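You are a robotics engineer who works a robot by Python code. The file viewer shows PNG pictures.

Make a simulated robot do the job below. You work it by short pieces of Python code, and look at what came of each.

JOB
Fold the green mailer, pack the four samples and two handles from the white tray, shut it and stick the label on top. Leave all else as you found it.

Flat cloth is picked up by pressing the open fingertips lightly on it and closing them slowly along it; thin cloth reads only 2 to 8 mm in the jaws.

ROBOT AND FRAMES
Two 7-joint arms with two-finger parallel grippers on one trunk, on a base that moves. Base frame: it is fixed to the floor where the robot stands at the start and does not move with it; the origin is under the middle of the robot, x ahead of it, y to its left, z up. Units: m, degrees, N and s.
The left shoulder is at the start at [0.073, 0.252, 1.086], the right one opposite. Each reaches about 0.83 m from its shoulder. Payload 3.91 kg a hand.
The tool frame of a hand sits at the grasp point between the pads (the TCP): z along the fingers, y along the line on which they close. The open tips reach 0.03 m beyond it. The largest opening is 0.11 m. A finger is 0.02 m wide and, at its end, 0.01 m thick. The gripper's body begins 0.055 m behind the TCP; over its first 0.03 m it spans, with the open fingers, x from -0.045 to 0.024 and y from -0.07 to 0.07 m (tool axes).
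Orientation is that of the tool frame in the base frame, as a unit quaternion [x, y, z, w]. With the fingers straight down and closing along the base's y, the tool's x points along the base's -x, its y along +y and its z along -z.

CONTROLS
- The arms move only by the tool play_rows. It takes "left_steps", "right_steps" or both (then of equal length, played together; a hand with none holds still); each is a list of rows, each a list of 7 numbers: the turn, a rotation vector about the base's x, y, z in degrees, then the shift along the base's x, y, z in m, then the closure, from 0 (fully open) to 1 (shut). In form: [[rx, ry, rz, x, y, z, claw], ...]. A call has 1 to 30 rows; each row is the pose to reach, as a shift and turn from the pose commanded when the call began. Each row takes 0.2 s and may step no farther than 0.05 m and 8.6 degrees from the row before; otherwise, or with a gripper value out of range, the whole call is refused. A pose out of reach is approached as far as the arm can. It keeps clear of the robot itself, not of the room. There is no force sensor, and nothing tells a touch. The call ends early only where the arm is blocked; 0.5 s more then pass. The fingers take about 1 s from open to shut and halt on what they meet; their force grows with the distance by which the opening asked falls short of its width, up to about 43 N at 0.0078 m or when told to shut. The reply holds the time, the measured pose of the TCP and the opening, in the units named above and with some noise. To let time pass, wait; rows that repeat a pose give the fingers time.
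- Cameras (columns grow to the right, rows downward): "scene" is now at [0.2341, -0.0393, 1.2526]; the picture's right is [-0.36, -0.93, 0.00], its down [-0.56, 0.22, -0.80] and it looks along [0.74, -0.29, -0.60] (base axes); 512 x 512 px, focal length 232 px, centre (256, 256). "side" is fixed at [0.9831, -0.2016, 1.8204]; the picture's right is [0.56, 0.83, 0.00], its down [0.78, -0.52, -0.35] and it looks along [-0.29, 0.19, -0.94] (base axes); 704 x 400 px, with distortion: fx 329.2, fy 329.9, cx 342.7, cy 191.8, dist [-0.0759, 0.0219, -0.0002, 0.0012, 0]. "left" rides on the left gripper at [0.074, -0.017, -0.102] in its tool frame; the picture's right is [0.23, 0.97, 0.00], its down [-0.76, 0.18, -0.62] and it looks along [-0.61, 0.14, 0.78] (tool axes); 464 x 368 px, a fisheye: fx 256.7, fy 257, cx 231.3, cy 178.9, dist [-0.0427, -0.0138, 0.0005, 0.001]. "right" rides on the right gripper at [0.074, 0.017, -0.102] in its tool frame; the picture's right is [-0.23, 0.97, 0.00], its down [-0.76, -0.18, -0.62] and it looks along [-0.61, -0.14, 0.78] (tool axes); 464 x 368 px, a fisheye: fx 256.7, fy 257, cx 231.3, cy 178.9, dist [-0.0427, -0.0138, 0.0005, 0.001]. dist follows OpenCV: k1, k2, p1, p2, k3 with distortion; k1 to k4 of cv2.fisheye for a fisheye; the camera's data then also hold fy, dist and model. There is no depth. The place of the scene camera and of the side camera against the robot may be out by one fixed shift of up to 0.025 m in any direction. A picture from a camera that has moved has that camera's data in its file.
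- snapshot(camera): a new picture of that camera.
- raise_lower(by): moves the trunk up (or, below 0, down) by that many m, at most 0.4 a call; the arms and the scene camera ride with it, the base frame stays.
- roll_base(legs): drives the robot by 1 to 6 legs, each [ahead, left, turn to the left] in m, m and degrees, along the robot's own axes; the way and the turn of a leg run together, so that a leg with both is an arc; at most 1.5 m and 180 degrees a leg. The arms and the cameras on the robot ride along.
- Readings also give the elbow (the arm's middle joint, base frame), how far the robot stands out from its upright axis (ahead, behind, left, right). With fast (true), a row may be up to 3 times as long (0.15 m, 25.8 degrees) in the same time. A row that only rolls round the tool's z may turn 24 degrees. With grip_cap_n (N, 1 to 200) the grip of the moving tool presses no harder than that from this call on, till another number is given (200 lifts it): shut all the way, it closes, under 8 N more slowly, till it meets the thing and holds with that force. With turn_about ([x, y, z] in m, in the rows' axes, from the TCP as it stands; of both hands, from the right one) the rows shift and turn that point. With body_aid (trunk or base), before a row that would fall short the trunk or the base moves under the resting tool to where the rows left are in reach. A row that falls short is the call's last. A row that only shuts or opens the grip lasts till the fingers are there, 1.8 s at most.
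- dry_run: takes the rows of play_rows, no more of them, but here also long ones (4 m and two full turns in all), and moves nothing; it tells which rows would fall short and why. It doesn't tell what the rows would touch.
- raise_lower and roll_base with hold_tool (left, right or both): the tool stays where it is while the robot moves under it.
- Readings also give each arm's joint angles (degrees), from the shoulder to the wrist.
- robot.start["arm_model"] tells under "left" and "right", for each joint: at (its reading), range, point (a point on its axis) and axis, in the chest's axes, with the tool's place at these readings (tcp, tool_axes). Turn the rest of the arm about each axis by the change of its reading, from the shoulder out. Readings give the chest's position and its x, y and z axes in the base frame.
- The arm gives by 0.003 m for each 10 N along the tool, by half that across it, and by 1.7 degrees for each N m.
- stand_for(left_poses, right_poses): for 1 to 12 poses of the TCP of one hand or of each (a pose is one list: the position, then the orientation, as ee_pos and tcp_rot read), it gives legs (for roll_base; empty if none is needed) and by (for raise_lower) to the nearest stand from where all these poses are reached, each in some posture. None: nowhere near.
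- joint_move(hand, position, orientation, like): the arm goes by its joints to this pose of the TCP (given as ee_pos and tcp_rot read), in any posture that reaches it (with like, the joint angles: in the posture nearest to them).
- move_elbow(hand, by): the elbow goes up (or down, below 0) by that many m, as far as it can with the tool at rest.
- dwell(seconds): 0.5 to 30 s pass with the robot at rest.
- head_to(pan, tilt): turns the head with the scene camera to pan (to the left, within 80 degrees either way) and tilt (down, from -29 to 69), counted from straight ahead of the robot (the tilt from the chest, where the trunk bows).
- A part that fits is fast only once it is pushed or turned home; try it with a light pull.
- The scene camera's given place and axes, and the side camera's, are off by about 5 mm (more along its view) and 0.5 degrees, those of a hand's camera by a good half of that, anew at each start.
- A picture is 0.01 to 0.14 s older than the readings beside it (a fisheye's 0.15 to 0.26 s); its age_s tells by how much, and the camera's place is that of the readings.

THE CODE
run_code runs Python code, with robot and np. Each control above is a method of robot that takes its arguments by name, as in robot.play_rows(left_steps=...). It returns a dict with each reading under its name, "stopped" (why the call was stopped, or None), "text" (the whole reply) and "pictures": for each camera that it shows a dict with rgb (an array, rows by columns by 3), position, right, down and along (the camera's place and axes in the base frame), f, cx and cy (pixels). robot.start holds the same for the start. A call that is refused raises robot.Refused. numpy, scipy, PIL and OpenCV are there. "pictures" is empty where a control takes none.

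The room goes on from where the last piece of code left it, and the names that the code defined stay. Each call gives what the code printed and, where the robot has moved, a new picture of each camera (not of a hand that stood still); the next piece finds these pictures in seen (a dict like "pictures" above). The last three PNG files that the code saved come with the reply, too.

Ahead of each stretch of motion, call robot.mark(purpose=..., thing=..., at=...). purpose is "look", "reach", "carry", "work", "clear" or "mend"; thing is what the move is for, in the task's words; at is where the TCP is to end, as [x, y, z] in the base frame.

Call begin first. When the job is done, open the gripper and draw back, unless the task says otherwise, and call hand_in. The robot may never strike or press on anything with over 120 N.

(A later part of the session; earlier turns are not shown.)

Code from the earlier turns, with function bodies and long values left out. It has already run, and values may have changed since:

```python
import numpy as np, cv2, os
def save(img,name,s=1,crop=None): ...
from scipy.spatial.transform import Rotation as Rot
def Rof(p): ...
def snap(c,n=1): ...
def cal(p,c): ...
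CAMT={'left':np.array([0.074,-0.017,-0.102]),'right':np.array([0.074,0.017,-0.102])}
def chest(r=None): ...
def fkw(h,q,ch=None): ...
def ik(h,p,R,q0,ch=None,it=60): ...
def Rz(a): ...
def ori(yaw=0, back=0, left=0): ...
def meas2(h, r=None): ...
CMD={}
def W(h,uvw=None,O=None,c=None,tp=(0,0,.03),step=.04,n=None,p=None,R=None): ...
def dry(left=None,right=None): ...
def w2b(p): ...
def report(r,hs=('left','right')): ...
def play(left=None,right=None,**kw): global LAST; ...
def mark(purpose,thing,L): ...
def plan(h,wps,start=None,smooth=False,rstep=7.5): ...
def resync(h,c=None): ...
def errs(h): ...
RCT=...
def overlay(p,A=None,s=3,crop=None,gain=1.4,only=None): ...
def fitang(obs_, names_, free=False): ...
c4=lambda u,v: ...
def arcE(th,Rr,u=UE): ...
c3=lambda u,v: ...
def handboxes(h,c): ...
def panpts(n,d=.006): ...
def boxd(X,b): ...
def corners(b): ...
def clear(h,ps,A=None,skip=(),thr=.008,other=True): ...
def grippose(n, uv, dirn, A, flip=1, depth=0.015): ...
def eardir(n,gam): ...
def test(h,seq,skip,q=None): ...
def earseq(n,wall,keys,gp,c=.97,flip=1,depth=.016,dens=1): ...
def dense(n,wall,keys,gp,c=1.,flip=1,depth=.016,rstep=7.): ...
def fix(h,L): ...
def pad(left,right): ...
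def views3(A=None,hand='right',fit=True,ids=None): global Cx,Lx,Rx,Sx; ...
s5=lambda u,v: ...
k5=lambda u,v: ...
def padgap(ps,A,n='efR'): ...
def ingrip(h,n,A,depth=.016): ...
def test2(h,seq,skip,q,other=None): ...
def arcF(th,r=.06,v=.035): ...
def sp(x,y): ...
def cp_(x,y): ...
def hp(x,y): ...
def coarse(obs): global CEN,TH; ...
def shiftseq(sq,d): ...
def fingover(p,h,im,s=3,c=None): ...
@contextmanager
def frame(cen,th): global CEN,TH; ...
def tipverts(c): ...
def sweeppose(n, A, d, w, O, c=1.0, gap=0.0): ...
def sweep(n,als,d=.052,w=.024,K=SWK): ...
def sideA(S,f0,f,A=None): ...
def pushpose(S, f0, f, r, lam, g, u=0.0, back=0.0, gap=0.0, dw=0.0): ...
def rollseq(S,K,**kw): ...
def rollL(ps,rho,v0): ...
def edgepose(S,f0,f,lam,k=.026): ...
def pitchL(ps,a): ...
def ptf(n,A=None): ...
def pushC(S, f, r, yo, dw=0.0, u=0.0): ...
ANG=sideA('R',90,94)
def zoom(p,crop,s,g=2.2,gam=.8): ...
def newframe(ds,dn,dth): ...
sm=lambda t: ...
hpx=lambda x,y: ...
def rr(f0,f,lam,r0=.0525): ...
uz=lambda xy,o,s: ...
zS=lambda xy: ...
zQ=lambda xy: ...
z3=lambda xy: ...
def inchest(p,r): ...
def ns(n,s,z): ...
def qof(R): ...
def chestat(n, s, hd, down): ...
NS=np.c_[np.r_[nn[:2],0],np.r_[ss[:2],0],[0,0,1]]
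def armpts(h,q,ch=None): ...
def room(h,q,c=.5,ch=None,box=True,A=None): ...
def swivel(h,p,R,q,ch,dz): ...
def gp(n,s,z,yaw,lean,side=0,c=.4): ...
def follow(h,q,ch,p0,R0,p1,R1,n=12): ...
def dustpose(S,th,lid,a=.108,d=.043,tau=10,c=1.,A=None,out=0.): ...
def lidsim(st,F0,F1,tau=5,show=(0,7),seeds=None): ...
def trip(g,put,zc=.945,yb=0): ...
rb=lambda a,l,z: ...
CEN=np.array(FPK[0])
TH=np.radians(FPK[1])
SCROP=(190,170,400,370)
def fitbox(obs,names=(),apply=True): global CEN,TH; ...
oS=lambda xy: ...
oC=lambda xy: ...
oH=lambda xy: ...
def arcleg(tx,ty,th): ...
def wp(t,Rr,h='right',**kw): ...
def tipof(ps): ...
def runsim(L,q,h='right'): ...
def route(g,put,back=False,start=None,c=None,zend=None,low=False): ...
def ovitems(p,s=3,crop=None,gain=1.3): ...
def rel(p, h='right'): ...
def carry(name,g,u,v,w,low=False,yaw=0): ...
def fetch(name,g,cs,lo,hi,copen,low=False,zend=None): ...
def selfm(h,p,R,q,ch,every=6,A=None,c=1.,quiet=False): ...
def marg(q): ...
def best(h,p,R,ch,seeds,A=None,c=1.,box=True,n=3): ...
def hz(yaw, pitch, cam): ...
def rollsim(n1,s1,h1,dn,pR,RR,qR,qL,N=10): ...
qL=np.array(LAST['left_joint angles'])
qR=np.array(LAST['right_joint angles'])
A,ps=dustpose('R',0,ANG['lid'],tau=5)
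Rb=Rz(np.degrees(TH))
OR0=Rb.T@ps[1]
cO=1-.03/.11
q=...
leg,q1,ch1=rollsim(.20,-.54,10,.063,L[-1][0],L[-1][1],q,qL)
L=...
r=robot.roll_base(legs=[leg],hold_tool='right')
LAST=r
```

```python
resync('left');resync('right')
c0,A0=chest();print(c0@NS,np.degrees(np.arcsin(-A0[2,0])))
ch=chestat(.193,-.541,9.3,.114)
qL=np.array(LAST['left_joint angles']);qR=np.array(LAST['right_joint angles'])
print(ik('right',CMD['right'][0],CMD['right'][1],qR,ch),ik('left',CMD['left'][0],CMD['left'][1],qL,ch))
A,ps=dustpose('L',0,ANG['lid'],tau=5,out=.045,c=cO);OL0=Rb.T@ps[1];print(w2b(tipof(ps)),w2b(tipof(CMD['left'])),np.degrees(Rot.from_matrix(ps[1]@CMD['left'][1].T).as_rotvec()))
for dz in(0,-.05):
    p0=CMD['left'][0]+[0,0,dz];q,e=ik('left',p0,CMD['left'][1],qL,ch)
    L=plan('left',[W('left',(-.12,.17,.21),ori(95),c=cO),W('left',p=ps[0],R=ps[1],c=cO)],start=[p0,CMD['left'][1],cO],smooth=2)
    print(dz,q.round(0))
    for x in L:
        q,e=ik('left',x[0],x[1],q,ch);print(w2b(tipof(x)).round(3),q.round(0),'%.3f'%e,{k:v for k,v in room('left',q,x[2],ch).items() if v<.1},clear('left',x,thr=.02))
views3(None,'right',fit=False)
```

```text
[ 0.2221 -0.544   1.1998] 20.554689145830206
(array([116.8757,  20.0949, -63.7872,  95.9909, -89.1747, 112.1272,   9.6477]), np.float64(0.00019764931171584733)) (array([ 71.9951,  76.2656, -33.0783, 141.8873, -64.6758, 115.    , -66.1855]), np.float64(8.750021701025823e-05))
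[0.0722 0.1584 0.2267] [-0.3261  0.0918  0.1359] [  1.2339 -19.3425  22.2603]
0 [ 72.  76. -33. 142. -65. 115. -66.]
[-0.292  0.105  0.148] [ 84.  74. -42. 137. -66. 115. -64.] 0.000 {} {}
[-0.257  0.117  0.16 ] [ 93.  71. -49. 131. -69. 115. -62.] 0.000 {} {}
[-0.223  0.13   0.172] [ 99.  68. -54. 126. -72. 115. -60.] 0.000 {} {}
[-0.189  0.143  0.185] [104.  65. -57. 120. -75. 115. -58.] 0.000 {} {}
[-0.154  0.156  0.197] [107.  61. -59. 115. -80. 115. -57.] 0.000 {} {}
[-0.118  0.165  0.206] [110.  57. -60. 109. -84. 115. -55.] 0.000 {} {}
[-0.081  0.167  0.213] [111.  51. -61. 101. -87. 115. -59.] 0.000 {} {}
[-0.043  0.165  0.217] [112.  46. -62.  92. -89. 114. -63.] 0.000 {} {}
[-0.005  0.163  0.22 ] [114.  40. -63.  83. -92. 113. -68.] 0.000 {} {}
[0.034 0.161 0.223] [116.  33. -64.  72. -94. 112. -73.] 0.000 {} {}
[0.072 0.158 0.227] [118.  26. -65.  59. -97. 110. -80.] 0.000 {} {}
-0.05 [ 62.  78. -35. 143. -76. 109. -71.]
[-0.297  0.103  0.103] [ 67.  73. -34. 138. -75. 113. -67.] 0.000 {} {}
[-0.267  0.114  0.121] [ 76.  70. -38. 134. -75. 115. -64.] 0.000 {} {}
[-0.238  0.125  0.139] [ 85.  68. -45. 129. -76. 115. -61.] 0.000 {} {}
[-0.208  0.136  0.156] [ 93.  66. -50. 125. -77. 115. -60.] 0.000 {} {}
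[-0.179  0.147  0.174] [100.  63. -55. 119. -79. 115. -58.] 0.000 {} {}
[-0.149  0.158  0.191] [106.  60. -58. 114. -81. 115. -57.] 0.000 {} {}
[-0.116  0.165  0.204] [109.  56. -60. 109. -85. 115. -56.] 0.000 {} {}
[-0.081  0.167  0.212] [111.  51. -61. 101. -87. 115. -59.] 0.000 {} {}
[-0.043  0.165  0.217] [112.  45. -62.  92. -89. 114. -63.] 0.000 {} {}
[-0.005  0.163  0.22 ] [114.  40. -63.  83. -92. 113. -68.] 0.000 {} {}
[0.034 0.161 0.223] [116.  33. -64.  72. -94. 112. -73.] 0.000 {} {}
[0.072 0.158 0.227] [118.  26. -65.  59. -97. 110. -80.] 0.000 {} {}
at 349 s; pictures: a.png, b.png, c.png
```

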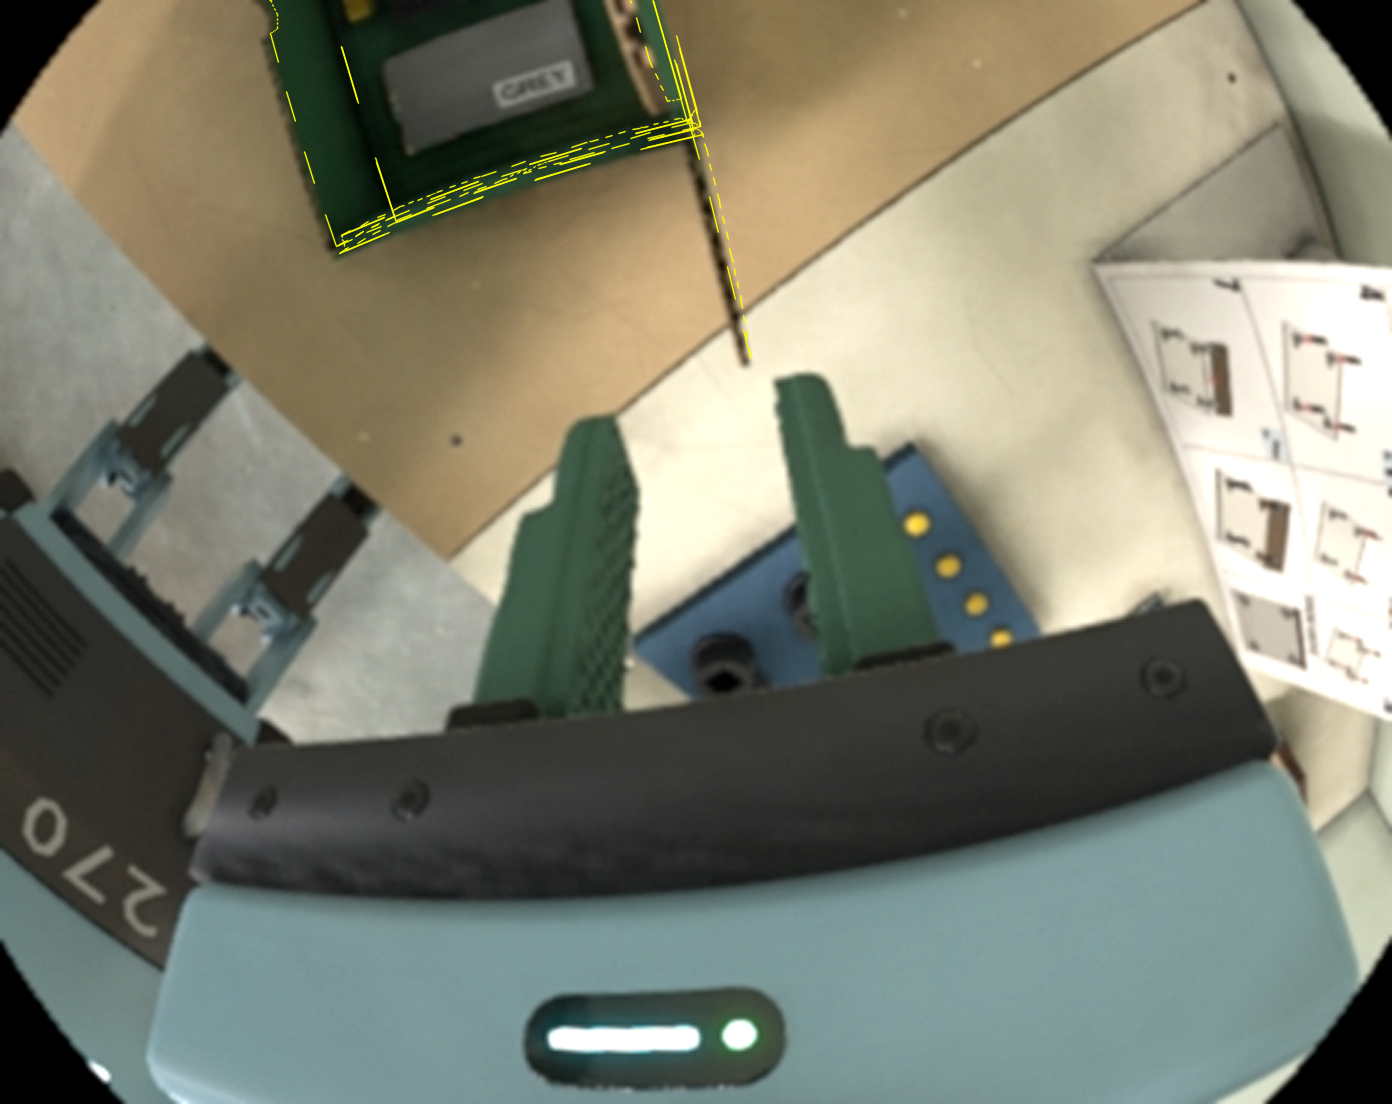

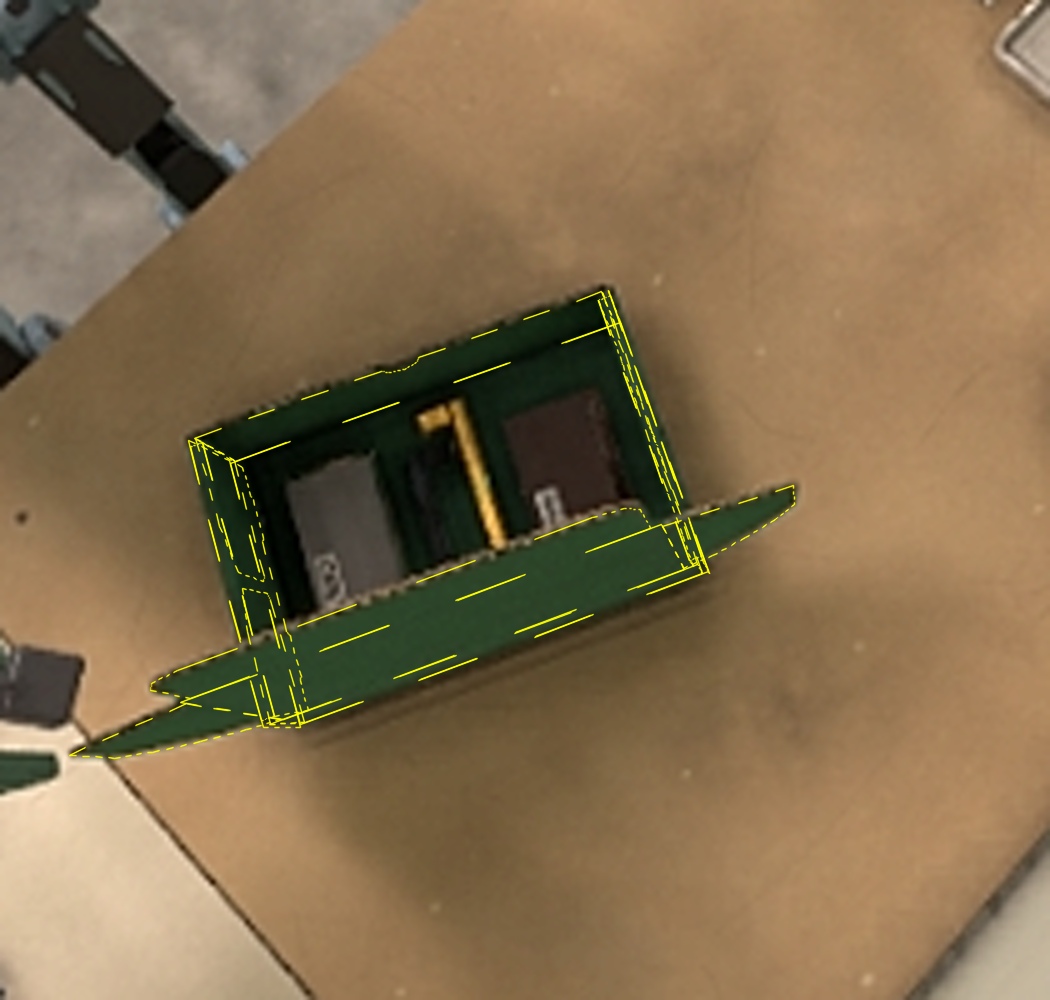

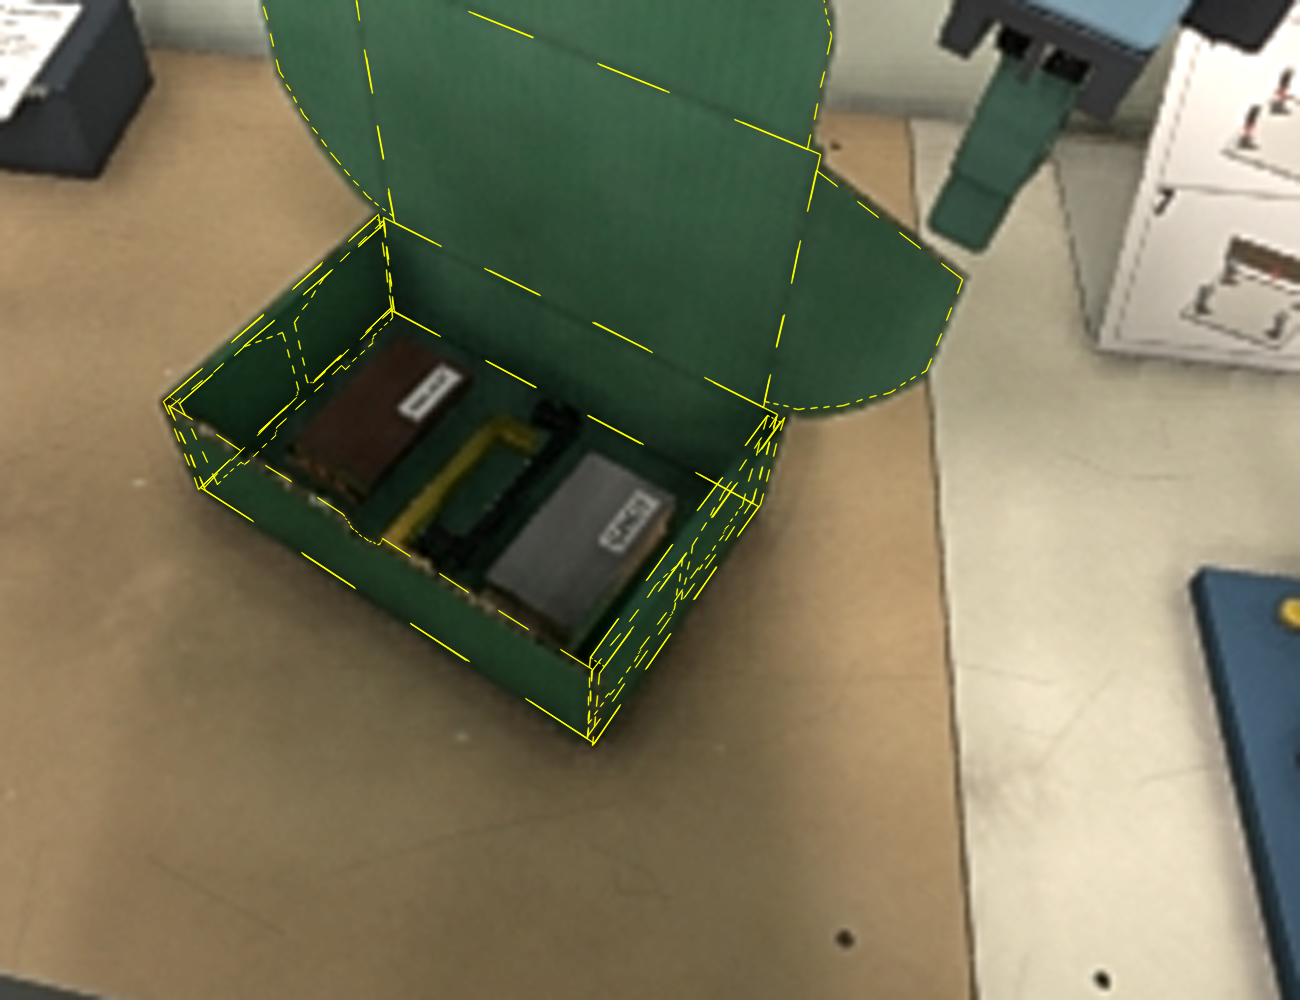

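```python
ANG['lid']=4.0
_,pl=dustpose('L',0,ANG['lid'],tau=5,out=.042,c=cO);_,pr=dustpose('R',0,ANG['lid'],tau=5,out=.042,c=cO)
LL=plan('left',[W('left',(-.10,.17,.205),ori(97,back=8,left=8),c=cO,step=.045),W('left',(.02,.165,.23),ori(92,back=3,left=5),c=cO,step=.04),W('left',p=pl[0],R=pl[1],c=cO,step=.028)],smooth=2)
LR=plan('right',[W('right',p=pr[0],R=pr[1],c=cO,n=len(LL))])
q=qL.copy()
for x in LL:
    q,e=ik('left',x[0],x[1],q);print(w2b(tipof(x)).round(3),q.round(0),'%.3f'%e,{k:v for k,v in room('left',q,x[2]).items() if v<.1},clear('left',x,thr=.02))
print([clear('right',x,thr=.015) for x in LR[::4]])
r=dry(LL,LR)
```

```text
[-0.288  0.104  0.147] [ 63.  73. -36. 135. -77. 111. -69.] 0.000 {} {}
[-0.251  0.117  0.158] [ 67.  69. -36. 130. -79. 112. -67.] 0.000 {} {}
[-0.213  0.13   0.17 ] [ 70.  65. -36. 124. -82. 112. -65.] 0.000 {} {}
[-0.175  0.143  0.181] [ 74.  61. -36. 119. -86. 112. -63.] 0.000 {} {}
[-0.138  0.156  0.193] [ 77.  58. -36. 114. -90. 112. -62.] 0.000 {} {}
[-0.102  0.164  0.203] [ 80.  54. -37. 109. -95. 110. -59.] 0.000 {} {}
[-0.07   0.168  0.211] [ 85.  48. -40. 101. -98. 113. -63.] 0.000 {} {}
[-0.04   0.167  0.217] [  89.   43.  -43.   94. -101.  115.  -66.] 0.000 {} {}
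[-0.01   0.166  0.223] [  94.   38.  -47.   86. -103.  115.  -70.] 0.000 {} {}
[0.018 0.164 0.226] [  97.   33.  -50.   78. -105.  115.  -74.] 0.000 {} {}
[0.045 0.161 0.226] [ 100.   29.  -51.   70. -107.  113.  -78.] 0.000 {} {'tip-1/dustL': 20}
[0.071 0.158 0.224] [ 102.   25.  -53.   61. -109.  111.  -83.] 0.000 {} {}
[{}, {}, {}]
dry 12 rows: every row is in reach
at 349 s; pictures: scene, side
```

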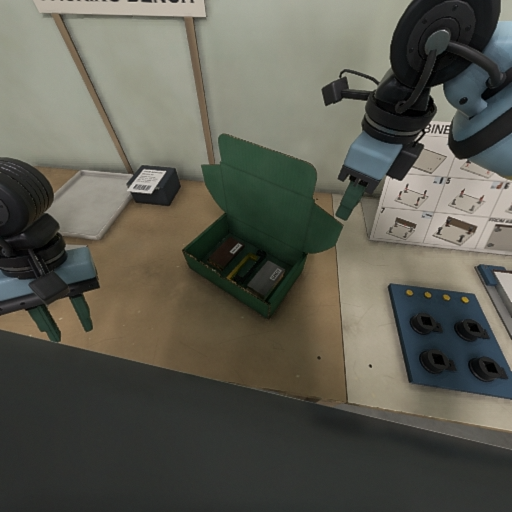

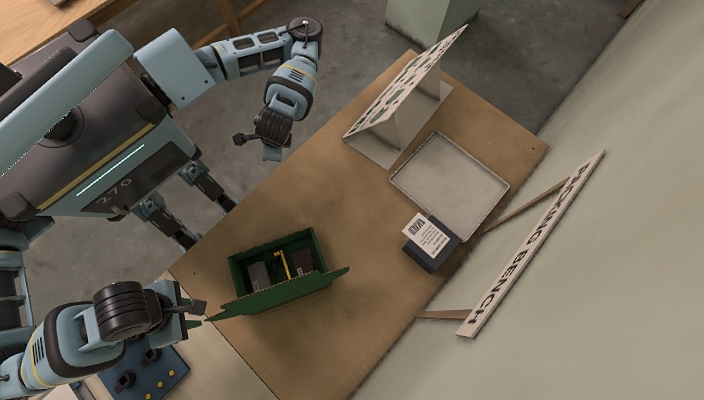

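```python
mark('reach','dust flaps of the mailer',LL)
play(LL,LR);errs('left');errs('right')
print(LAST['trunk travel left (down, up)'])
Lx=cal(snap('left',2),'left');Rx=cal(snap('right',2),'right')
save(overlay(Lx,None),'a.png');save(overlay(Rx,None),'b.png')
```

```text
t 352.6 stopped None {"left joints allow a turn about the tool's z of": [90.0, -250.0], "right joints allow a turn about the tool's z of": [170.0, -170.0]}
left tip(box) [0.071  0.1573 0.2244] err mm [-0.4 -0.9  0.7] deg [-0.  -0.1  0.2] grip 0.03 q [110  28 -70  61 -96 103 -80] elbow [ 0.59 -0.05  1.2 ]
right tip(box) [ 0.0724 -0.1582  0.223 ] err mm [ 1.   0.1 -0.6] deg [-0.2  0.1  0.2] grip 0.0298 q [112  22 -76  94 -91  99   5] elbow [ 0.73 -0.77  1.21]
left err mm [[-0.4, -0.9, 0.7], [0.5, -1.1, 1.6], [0.1, 0.0, -0.3]] [ 0.1 -0.7  0.7] deg [[-0.0, -0.1, 0.2], [0.2, 0.0, 0.1], [0.2, 0.0, 0.1]]
right err mm [[1.0, 0.1, -0.6], [2.6, 1.0, -0.7], [0.6, 1.5, -1.6]] [ 1.4  0.9 -0.9] deg [[-0.2, 0.1, 0.2], [-0.1, 0.0, 0.2], [-0.1, -0.0, 0.3]]
[-0.45, 0.064]
at 353 s; pictures: scene, right, left, side, a.png, b.png
```

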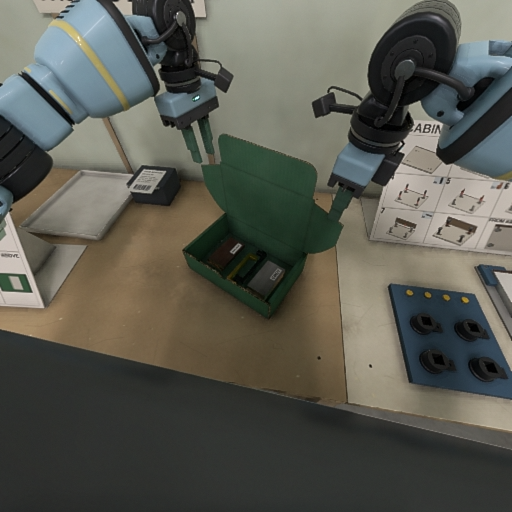

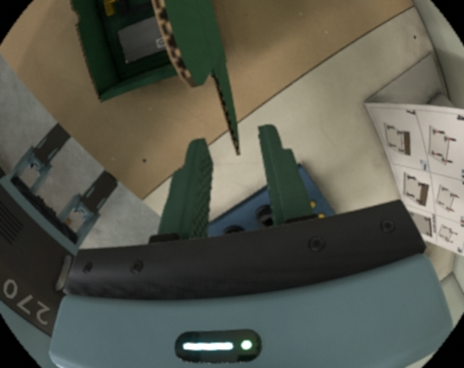

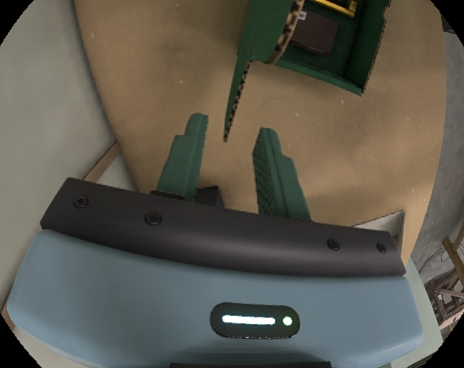

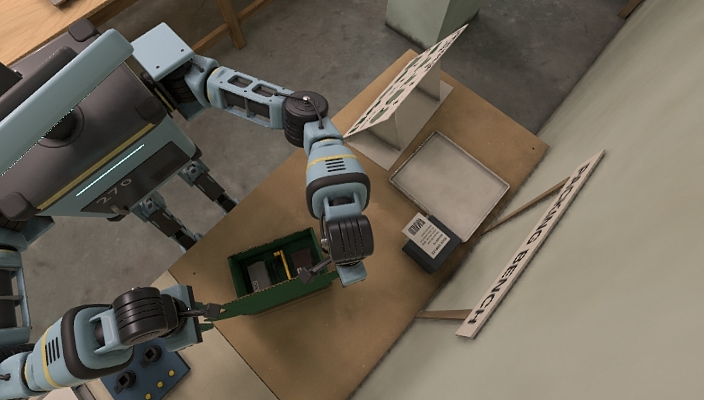

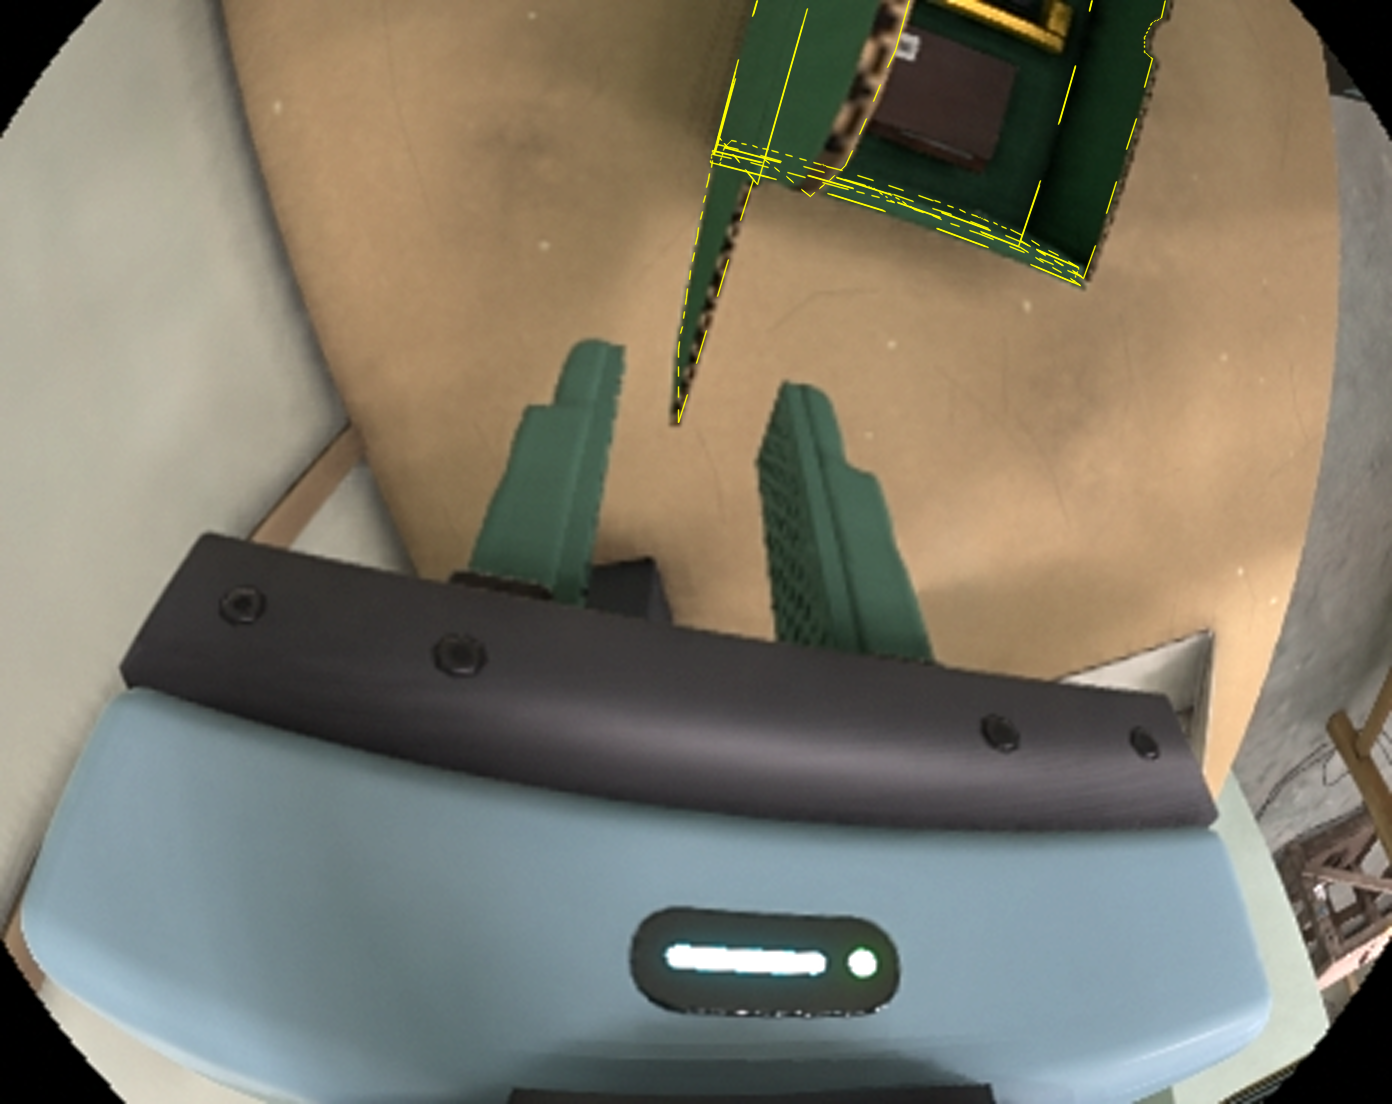

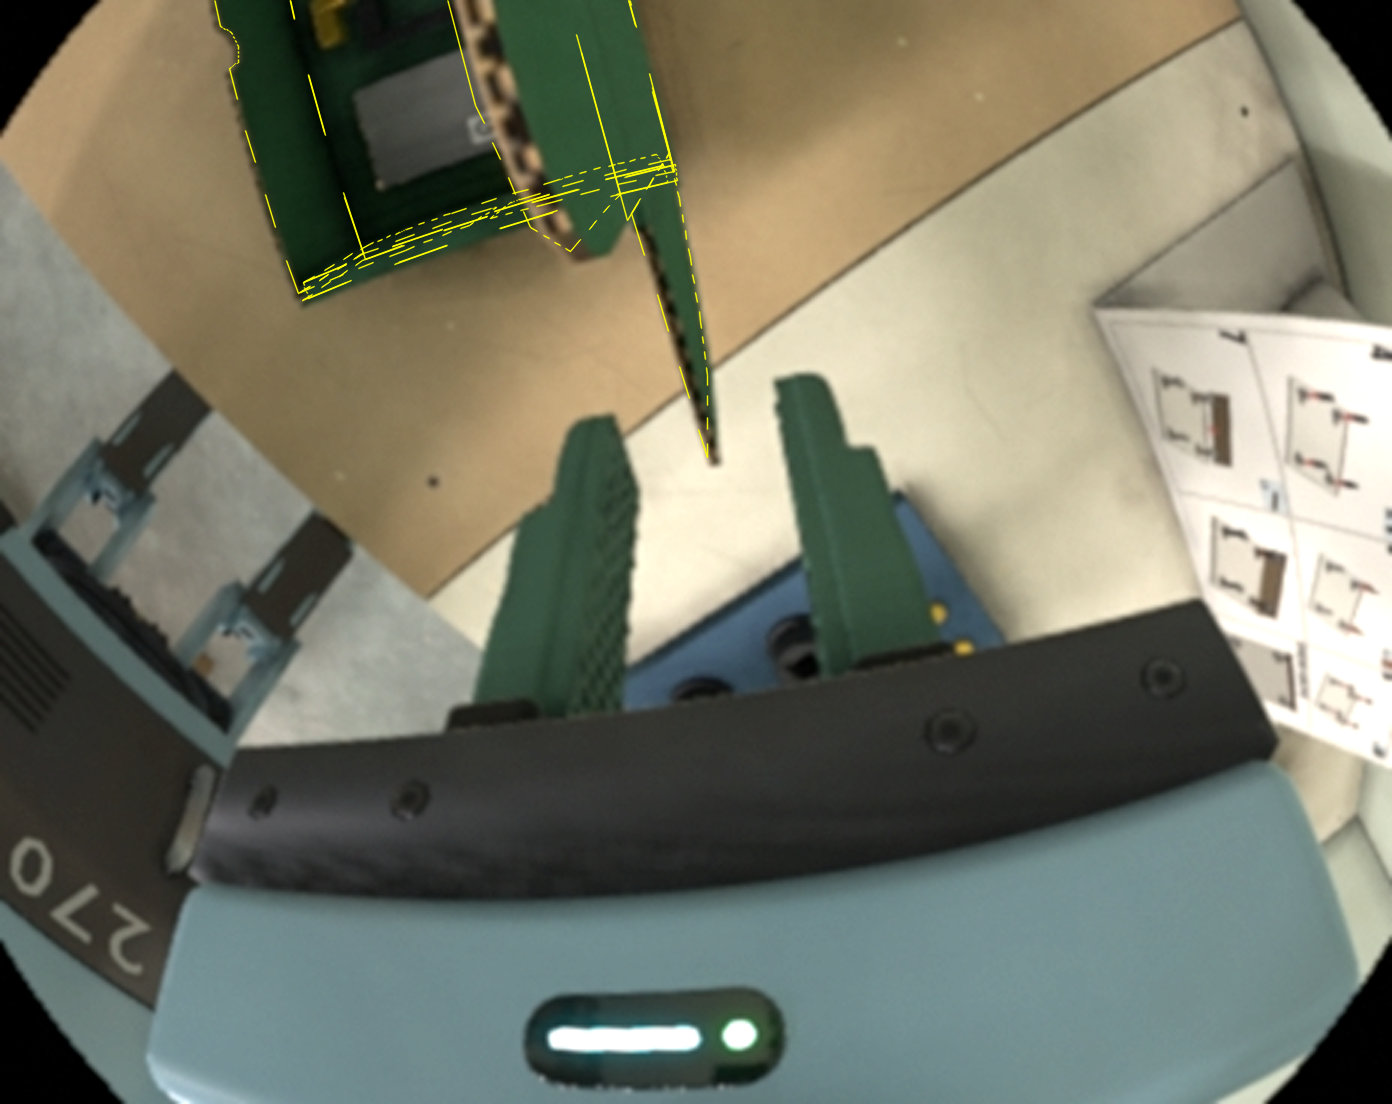

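```python
ANG['lid']=3.7
F0=(CEN.copy(),np.degrees(TH));F1=(ns(.775,-.53,0)[:2],9.)
TAU=4
def dstate(th,lid,k,c=1.,out=0.):
    with frame(F0[0]*(1-k)+F1[0]*k,F0[1]*(1-k)+F1[1]*k):
        A,pl=dustpose('L',th,lid,tau=TAU,c=c,out=out,d=.044);_,pr=dustpose('R',th,lid,tau=TAU,c=c,out=out,d=.044)
        return A,pl,pr
def ease(t,e=.15):
    # trapezoid speed profile
    v=1/(1-e);return np.where(t<e,v*t*t/(2*e),np.where(t>1-e,1-v*(1-t)**2/(2*e),v*(t-e/2)))
S1=[(96*k,3.7+(27-3.7)*k**1.3,k) for k in ease(np.arange(1,21)/20,.12)]
S2=[(96-4*max(0,(k-.55)/.45),27+(58-27)*k,1) for k in ease(np.arange(1,8)/7,.2)]
D0=[dstate(0,3.7,0,cO,o) for o in(.028,.012,.002,0)]+[dstate(0,3.7,0,1.)]
DD=[dstate(*s) for s in S1+S2]
allL=[d[1] for d in D0+DD];allR=[d[2] for d in D0+DD]
for L in(allL,allR): print(np.round([np.degrees(Rot.from_matrix(b[1]@a[1].T).magnitude()) for a,b in zip(L[:-1],L[1:])],1))
r=dry(allL,allR)
for dn,ch in(('now',chest()),('low',chestat(.197,-.541,9.3,.12))):
  for h,L in(('left',allL),('right',allR)):
    q=np.array(LAST[h+'_joint angles'])
    for i,x in enumerate(L):
        q,e=ik(h,x[0],x[1],q,ch)
        if i in(4,14,24,28,31): print(dn,h,i,q.round(0),'%.3f'%e,(fkw(h,q,ch)[2][3]@NS).round(2),{k:v for k,v in room(h,q,1.,ch,box=False).items() if v<.1})
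for s,d in list(zip(S1+S2,DD))[::3]+[(S2[-1],DD[-1])]:
    with frame(F0[0]*(1-s[2])+F1[0]*s[2],F0[1]*(1-s[2])+F1[1]*s[2]): print(np.round(s,1),clear('left',d[1],d[0],skip=('dustL',),thr=.012,other=d[2]),clear('right',d[2],d[0],skip=('dustR',),thr=.012,other=None))
```

```text
[0.  0.  0.  0.  1.4 4.2 6.6 6.8 6.8 6.8 6.9 6.9 6.9 6.9 6.9 6.9 6.9 6.9 6.9 6.9 6.9 6.6 4.3 1.4 2.  5.2 5.5 5.5 5.8 5.4 2.1]
[0.  0.  0.  0.  0.9 2.6 4.1 4.3 4.3 4.3 4.3 4.4 4.4 4.4 4.4 4.5 4.5 4.5 4.5 4.6 4.6 4.5 2.9 1.  2.  5.2 5.5 5.5 5.8 5.4 2.1]
dry 32 rows: every row is in reach
now left 4 [106.  28. -71.  63. -98. 100. -80.] 0.000 [ 0.57 -0.18  1.18] {}
now left 14 [  99.   39.  -67.   91. -106.   92.   -6.] 0.000 [ 0.54 -0.12  1.15] {}
now left 24 [  91.   34.  -67.  107. -130.   94.   69.] 0.000 [ 0.54 -0.15  1.1 ] {}
now left 28 [  82.   40.  -74.  121. -156.   87.   80.] 0.000 [ 0.51 -0.12  1.07] {}
now left 31 [ 133.   18. -147.  124. -164.   73.  143.] 0.001 [ 0.57 -0.22  1.29] {}
now right 4 [108.  21. -79.  94. -94.  97.   5.] 0.000 [ 0.54 -0.91  1.19] {}
now right 14 [ 108.   22.  -81.   97. -107.   94.   43.] 0.000 [ 0.54 -0.91  1.18] {}
now right 24 [ 102.   22.  -81.  100. -126.   90.   82.] 0.000 [ 0.54 -0.91  1.15] {}
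now right 28 [  97.   25.  -91.  114. -152.   89.   96.] 0.000 [ 0.52 -0.93  1.12] {}
now right 31 [ 109.   21. -116.  117. -164.   87.  117.] 0.000 [ 0.54 -0.91  1.17] {}
low left 4 [116.  29. -68.  66. -96. 106. -77.] 0.000 [ 0.58 -0.17  1.14] {}
low left 14 [ 109.   39.  -64.   93. -102.   98.   -4.] 0.000 [ 0.56 -0.12  1.11] {'sheet': 0.099}
low left 24 [ 102.   34.  -65.  110. -124.  100.   71.] 0.000 [ 0.56 -0.14  1.08] {}
low left 28 [  95.   40.  -72.  126. -148.   93.   81.] 0.000 [ 0.54 -0.12  1.04] {'sheet': 0.081}
low left 31 [ 116.   41. -109.  131. -164.   84.  105.] 0.000 [ 0.55 -0.11  1.12] {}
low right 4 [118.  21. -74.  95. -90. 103.   7.] 0.000 [ 0.56 -0.91  1.15] {}
low right 14 [ 118.   22.  -77.   99. -101.  100.   44.] 0.000 [ 0.56 -0.91  1.15] {}
low right 24 [ 113.   23.  -78.  103. -120.   95.   82.] 0.000 [ 0.55 -0.92  1.12] {}
low right 28 [ 109.   26.  -88.  119. -144.   94.   96.] 0.000 [ 0.55 -0.93  1.1 ] {}
low right 31 [ 106.   26.  -98.  124. -164.   96.  101.] 0.000 [ 0.54 -0.93  1.08] {}
[1.1 3.8 0. ] {'cam/tuck': 11} {'cam/tuck': 11}
[15.3  5.8  0.2] {'cam/tuck': 11} {'cam/tuck': 11}
[31.6  9.2  0.3] {} {}
[48.  13.2  0.5] {} {}
[64.4 17.6  0.7] {} {}
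[80.7 22.3  0.8] {} {}
[94.9 26.6  1. ] {} {}
[96.  34.2  1. ] {} {}
[94.1 50.8  1. ] {} {}
[92. 58.  1.] {'tip-1/outL': 12, 'tip-1/spL': 11, 'tip-1/inL': 12} {'tip+1/outR': 12, 'tip+1/spR': 12, 'tip+1/inR': 12}
at 353 s; pictures: scene, side
```

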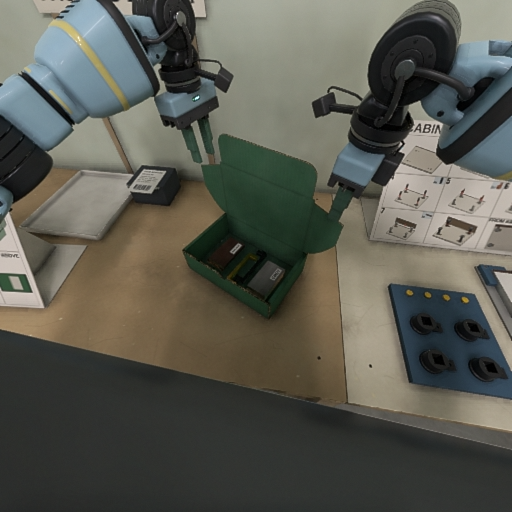

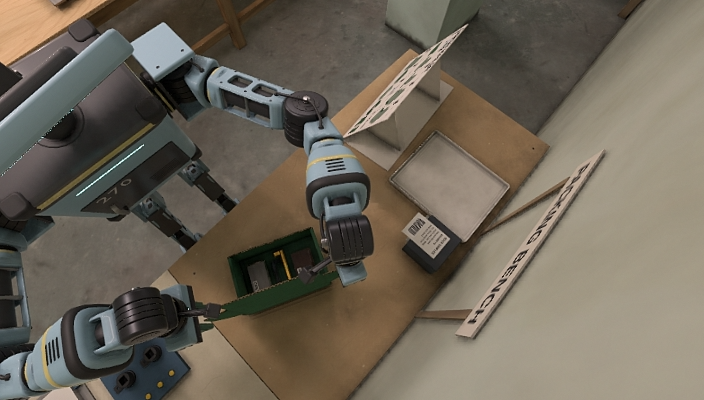

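```python
robot.mark(purpose='reach',thing='dust flaps of the mailer',at=[float(v) for v in CMD['left'][0]])
r=robot.raise_lower(by=-.05,hold_tool='both');LAST=r;print(r['stopped']);report(r)
errs('left');errs('right')
c0,A0=chest();print(c0@NS,np.degrees(np.arcsin(-A0[2,0])),r['trunk travel left (down, up)'],r['robot x, y, heading'])
```

```text
None
t 354.1 stopped None {}
left tip(box) [0.0716 0.1577 0.2261] err mm [ 0.1 -0.5  2.5] deg [ 0.1 -0.   0.2] grip 0.03 q [120  28 -68  63 -94 109 -78] elbow [ 0.61 -0.05  1.17]
right tip(box) [ 0.0724 -0.157   0.223 ] err mm [ 1.   1.2 -0.6] deg [-0.2  0.1  0.2] grip 0.0298 q [121  21 -71  94 -87 105   7] elbow [ 0.74 -0.76  1.18]
left err mm [[0.1, -0.5, 2.5], [0.4, -0.2, 3.4], [0.8, -1.1, 2.9]] [ 0.4 -0.6  2.9] deg [[0.1, -0.0, 0.2], [0.2, -0.1, 0.1], [0.2, -0.2, 0.0]]
right err mm [[1.0, 1.2, -0.6], [2.8, 0.6, 0.8], [1.2, 0.2, -0.7]] [ 1.7  0.7 -0.1] deg [[-0.2, 0.1, 0.2], [-0.1, 0.2, 0.2], [-0.1, 0.1, 0.1]]
[ 0.239  -0.545   1.1472] 26.623145246008477 [-0.4, 0.114] [0.3057, -0.4864, 9.3]
at 354 s; pictures: scene, side
```

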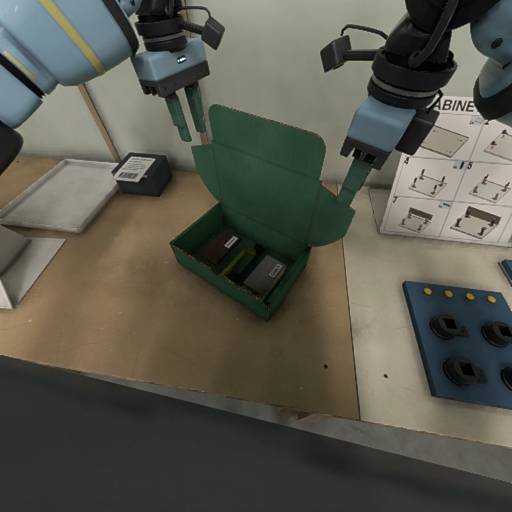

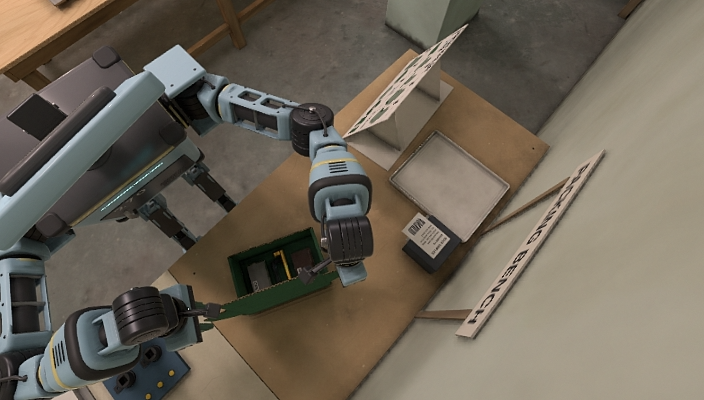

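```python
def campos(h,n=8):
    ps=[robot.snapshot(camera=h)['pictures'][h] for _ in range(n)]
    R=Rot.from_matrix([Rof(p)@RCT[h].T for p in ps]).mean().as_matrix();X=np.array([np.array(p['position'])-R@CAMT[h] for p in ps])
    return X,R
for h in('left','right'):
    X,R=campos(h);print(h,((X.mean(0)-CMD[h][0])@Rb*1e3).round(1),(X.std(0)*1e3).round(1),np.degrees(Rot.from_matrix(R@CMD[h][1].T).as_rotvec()).round(2))
    m,_=meas2(h);CMD[h][0]=m.mean(0)
Lx=rel(cal(snap('left',3),'left'),'left');Rx=rel(cal(snap('right',3),'right'),'right')
save(overlay(Lx,None,s=6,crop=(180,0,400,170),gain=1.6),'a.png');save(overlay(Rx,None,s=6,crop=(70,0,290,170),gain=1.4),'b.png')
Sx=cal(snap('side',3),'side');save(overlay(Sx,None,s=5,crop=SCROP),'c.png')
```

```text
left [ 0.6 -0.   3.5] [0. 0. 0.] [ 0.2  -0.13  0.09]
right [2.5 0.7 0.8] [0. 0. 0.] [-0.04  0.25  0.16]
at 354 s; pictures: a.png, b.png, c.png
```

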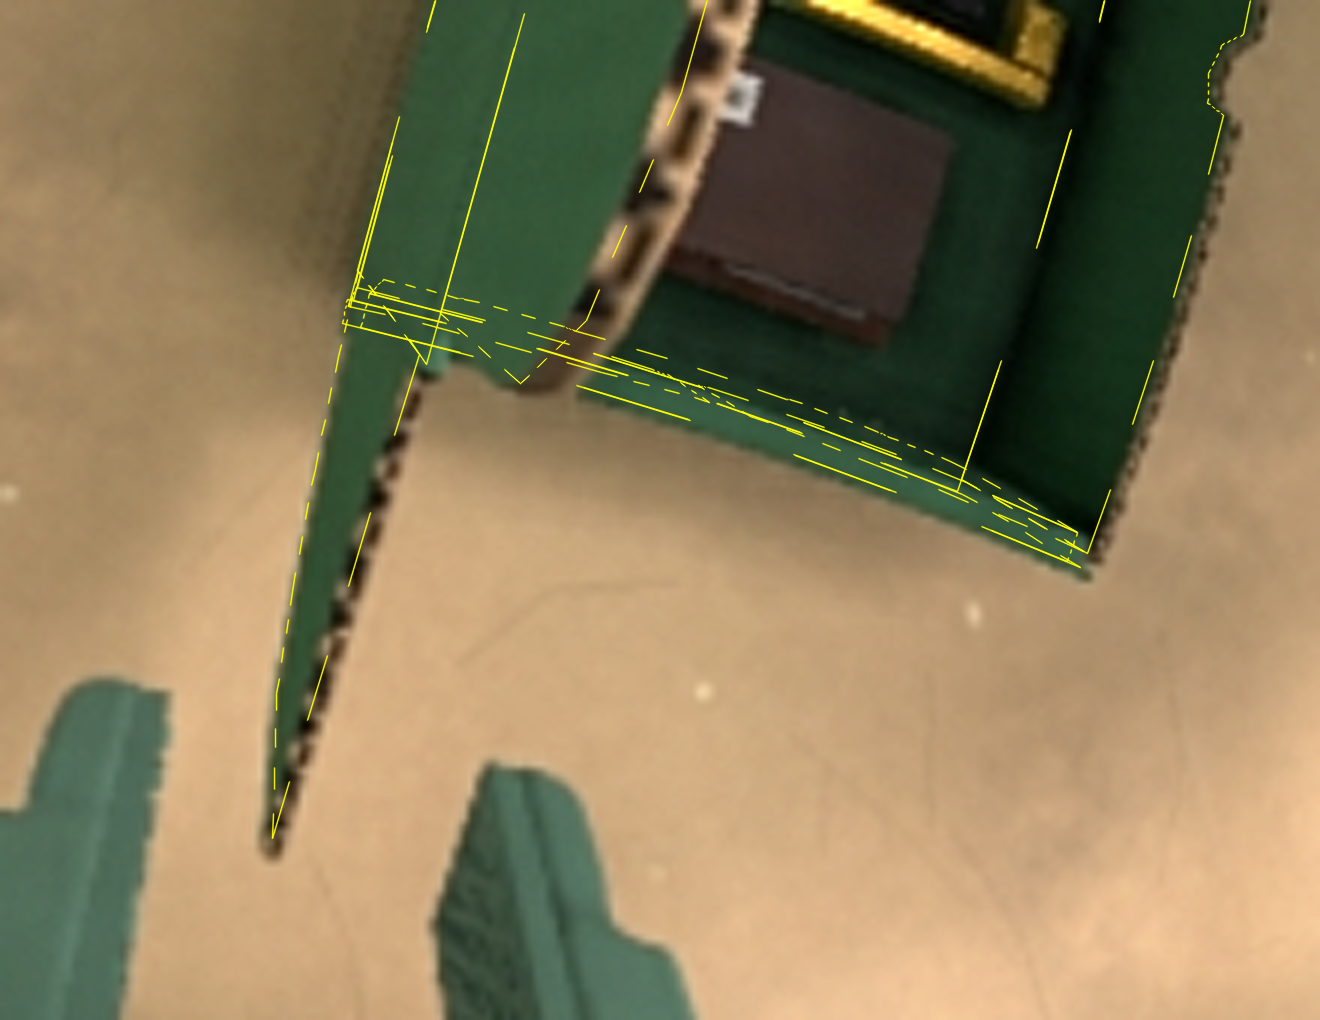

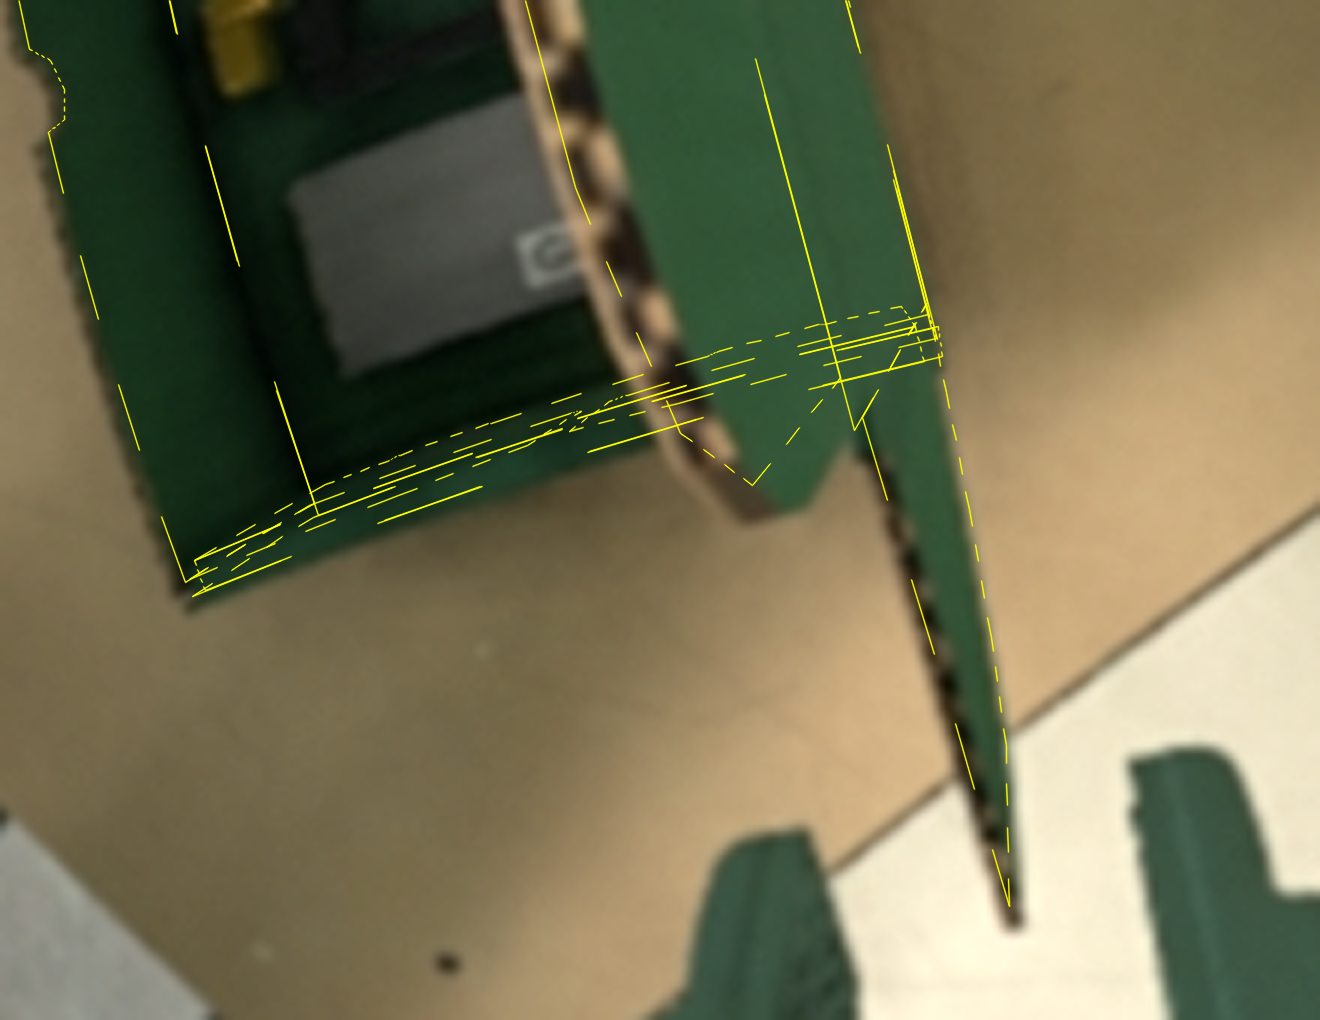

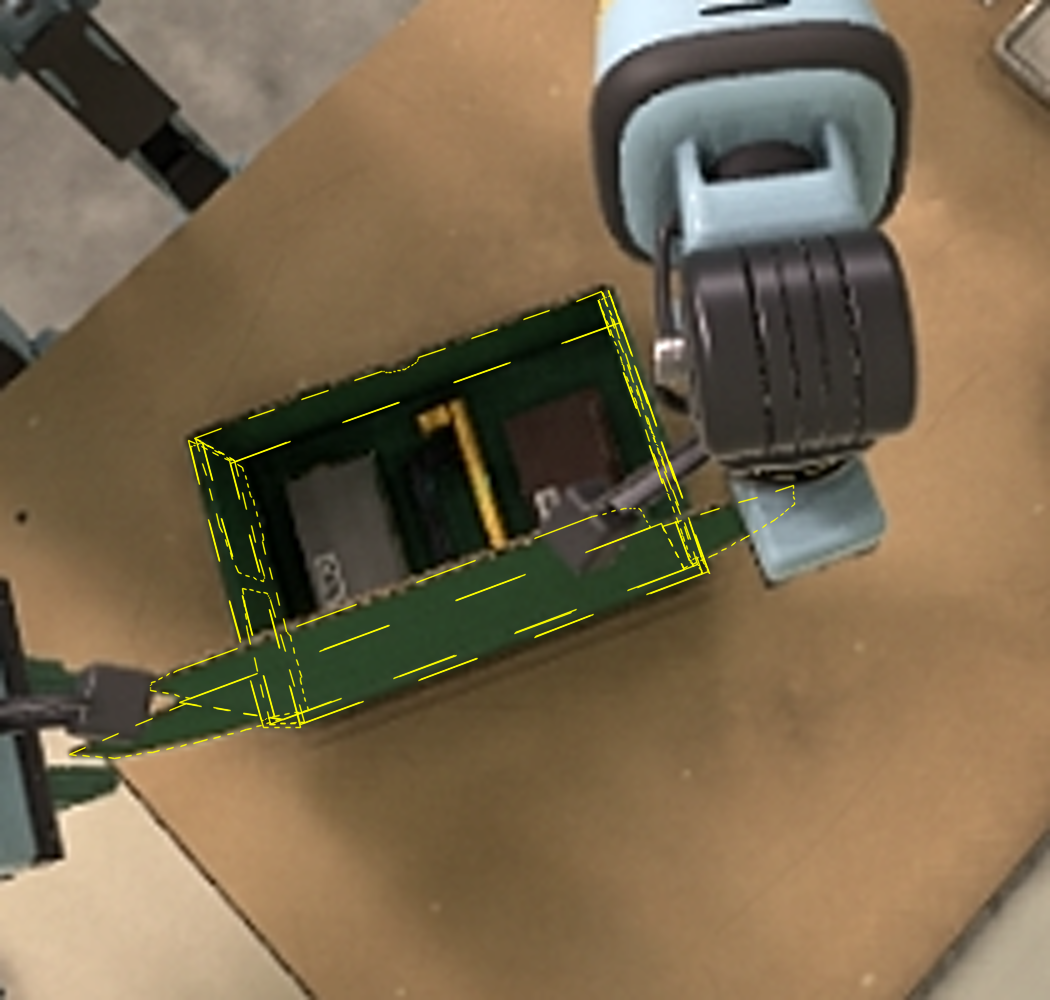

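```python
def dstate(th,lid,k,c=1.,out=0.):
    with frame(F0[0]*(1-k)+F1[0]*k,F0[1]*(1-k)+F1[1]*k):
        A,pl=dustpose('L',th,lid,tau=TAU,c=c,out=out,d=.044);_,pr=dustpose('R',th,lid,tau=TAU,c=c,out=out,d=.044)
        Rk=Rz(np.degrees(TH));pl[0]=pl[0]+Rk@[0,.0005,0];pr[0]=pr[0]+Rk@[0,-.0014,0]
        return A,pl,pr
def setk(k):
    global CEN,TH
    CEN=F0[0]*(1-k)+F1[0]*k;TH=np.radians(F0[1]*(1-k)+F1[1]*k)
D0=[dstate(0,3.8,0,c_,o) for o,c_ in((.03,cO),(.015,cO),(.004,.76),(0,.8))]+[dstate(0,3.8,0,1.)]
LL=[d[1] for d in D0];LR=[d[2] for d in D0]
mark('reach','dust flaps of the mailer',LL);play(LL,LR);errs('left');errs('right')
DD=[dstate(*s) for s in S1+S2];r=dry([d[1] for d in DD],[d[2] for d in DD])
Lx=cal(snap('left',2),'left');Rx=cal(snap('right',2),'right')
save(overlay(Lx,None),'a.png');save(overlay(Rx,None),'b.png')
```

```text
t 355.8 stopped None {"left joints allow a turn about the tool's z of": [90.0, -250.0], "right joints allow a turn about the tool's z of": [160.0, -180.0]}
left tip(box) [0.0746 0.1589 0.181 ] err mm [ 0.6  2.7 -0.9] deg [ 0.3 -0.1 -0. ] grip 0.002 q [118  30 -73  66 -93 103 -77] elbow [ 0.6  -0.04  1.15]
right tip(box) [ 0.0722 -0.1557  0.1826] err mm [-1.7  1.2  0.7] deg [0.1 0.  0.2] grip 0.0018 q [121  22 -77  96 -88 100   8] elbow [ 0.74 -0.77  1.16]
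left err mm [[0.6, 2.7, -0.9], [1.3, 3.0, 0.1], [0.2, 3.2, -1.4]] [ 0.7  3.  -0.7] deg [[0.3, -0.1, -0.0], [0.4, -0.0, 0.0], [0.2, -0.1, -0.0]]
right err mm [[-1.7, 1.2, 0.7], [-0.6, 2.2, -0.6], [-1.2, 2.6, -0.4]] [-1.2  2.  -0.1] deg [[0.1, 0.0, 0.2], [-0.1, 0.2, 0.2], [-0.1, 0.0, 0.2]]
dry 27 rows: every row is in reach
at 356 s; pictures: scene, right, left, side, a.png, b.png
```

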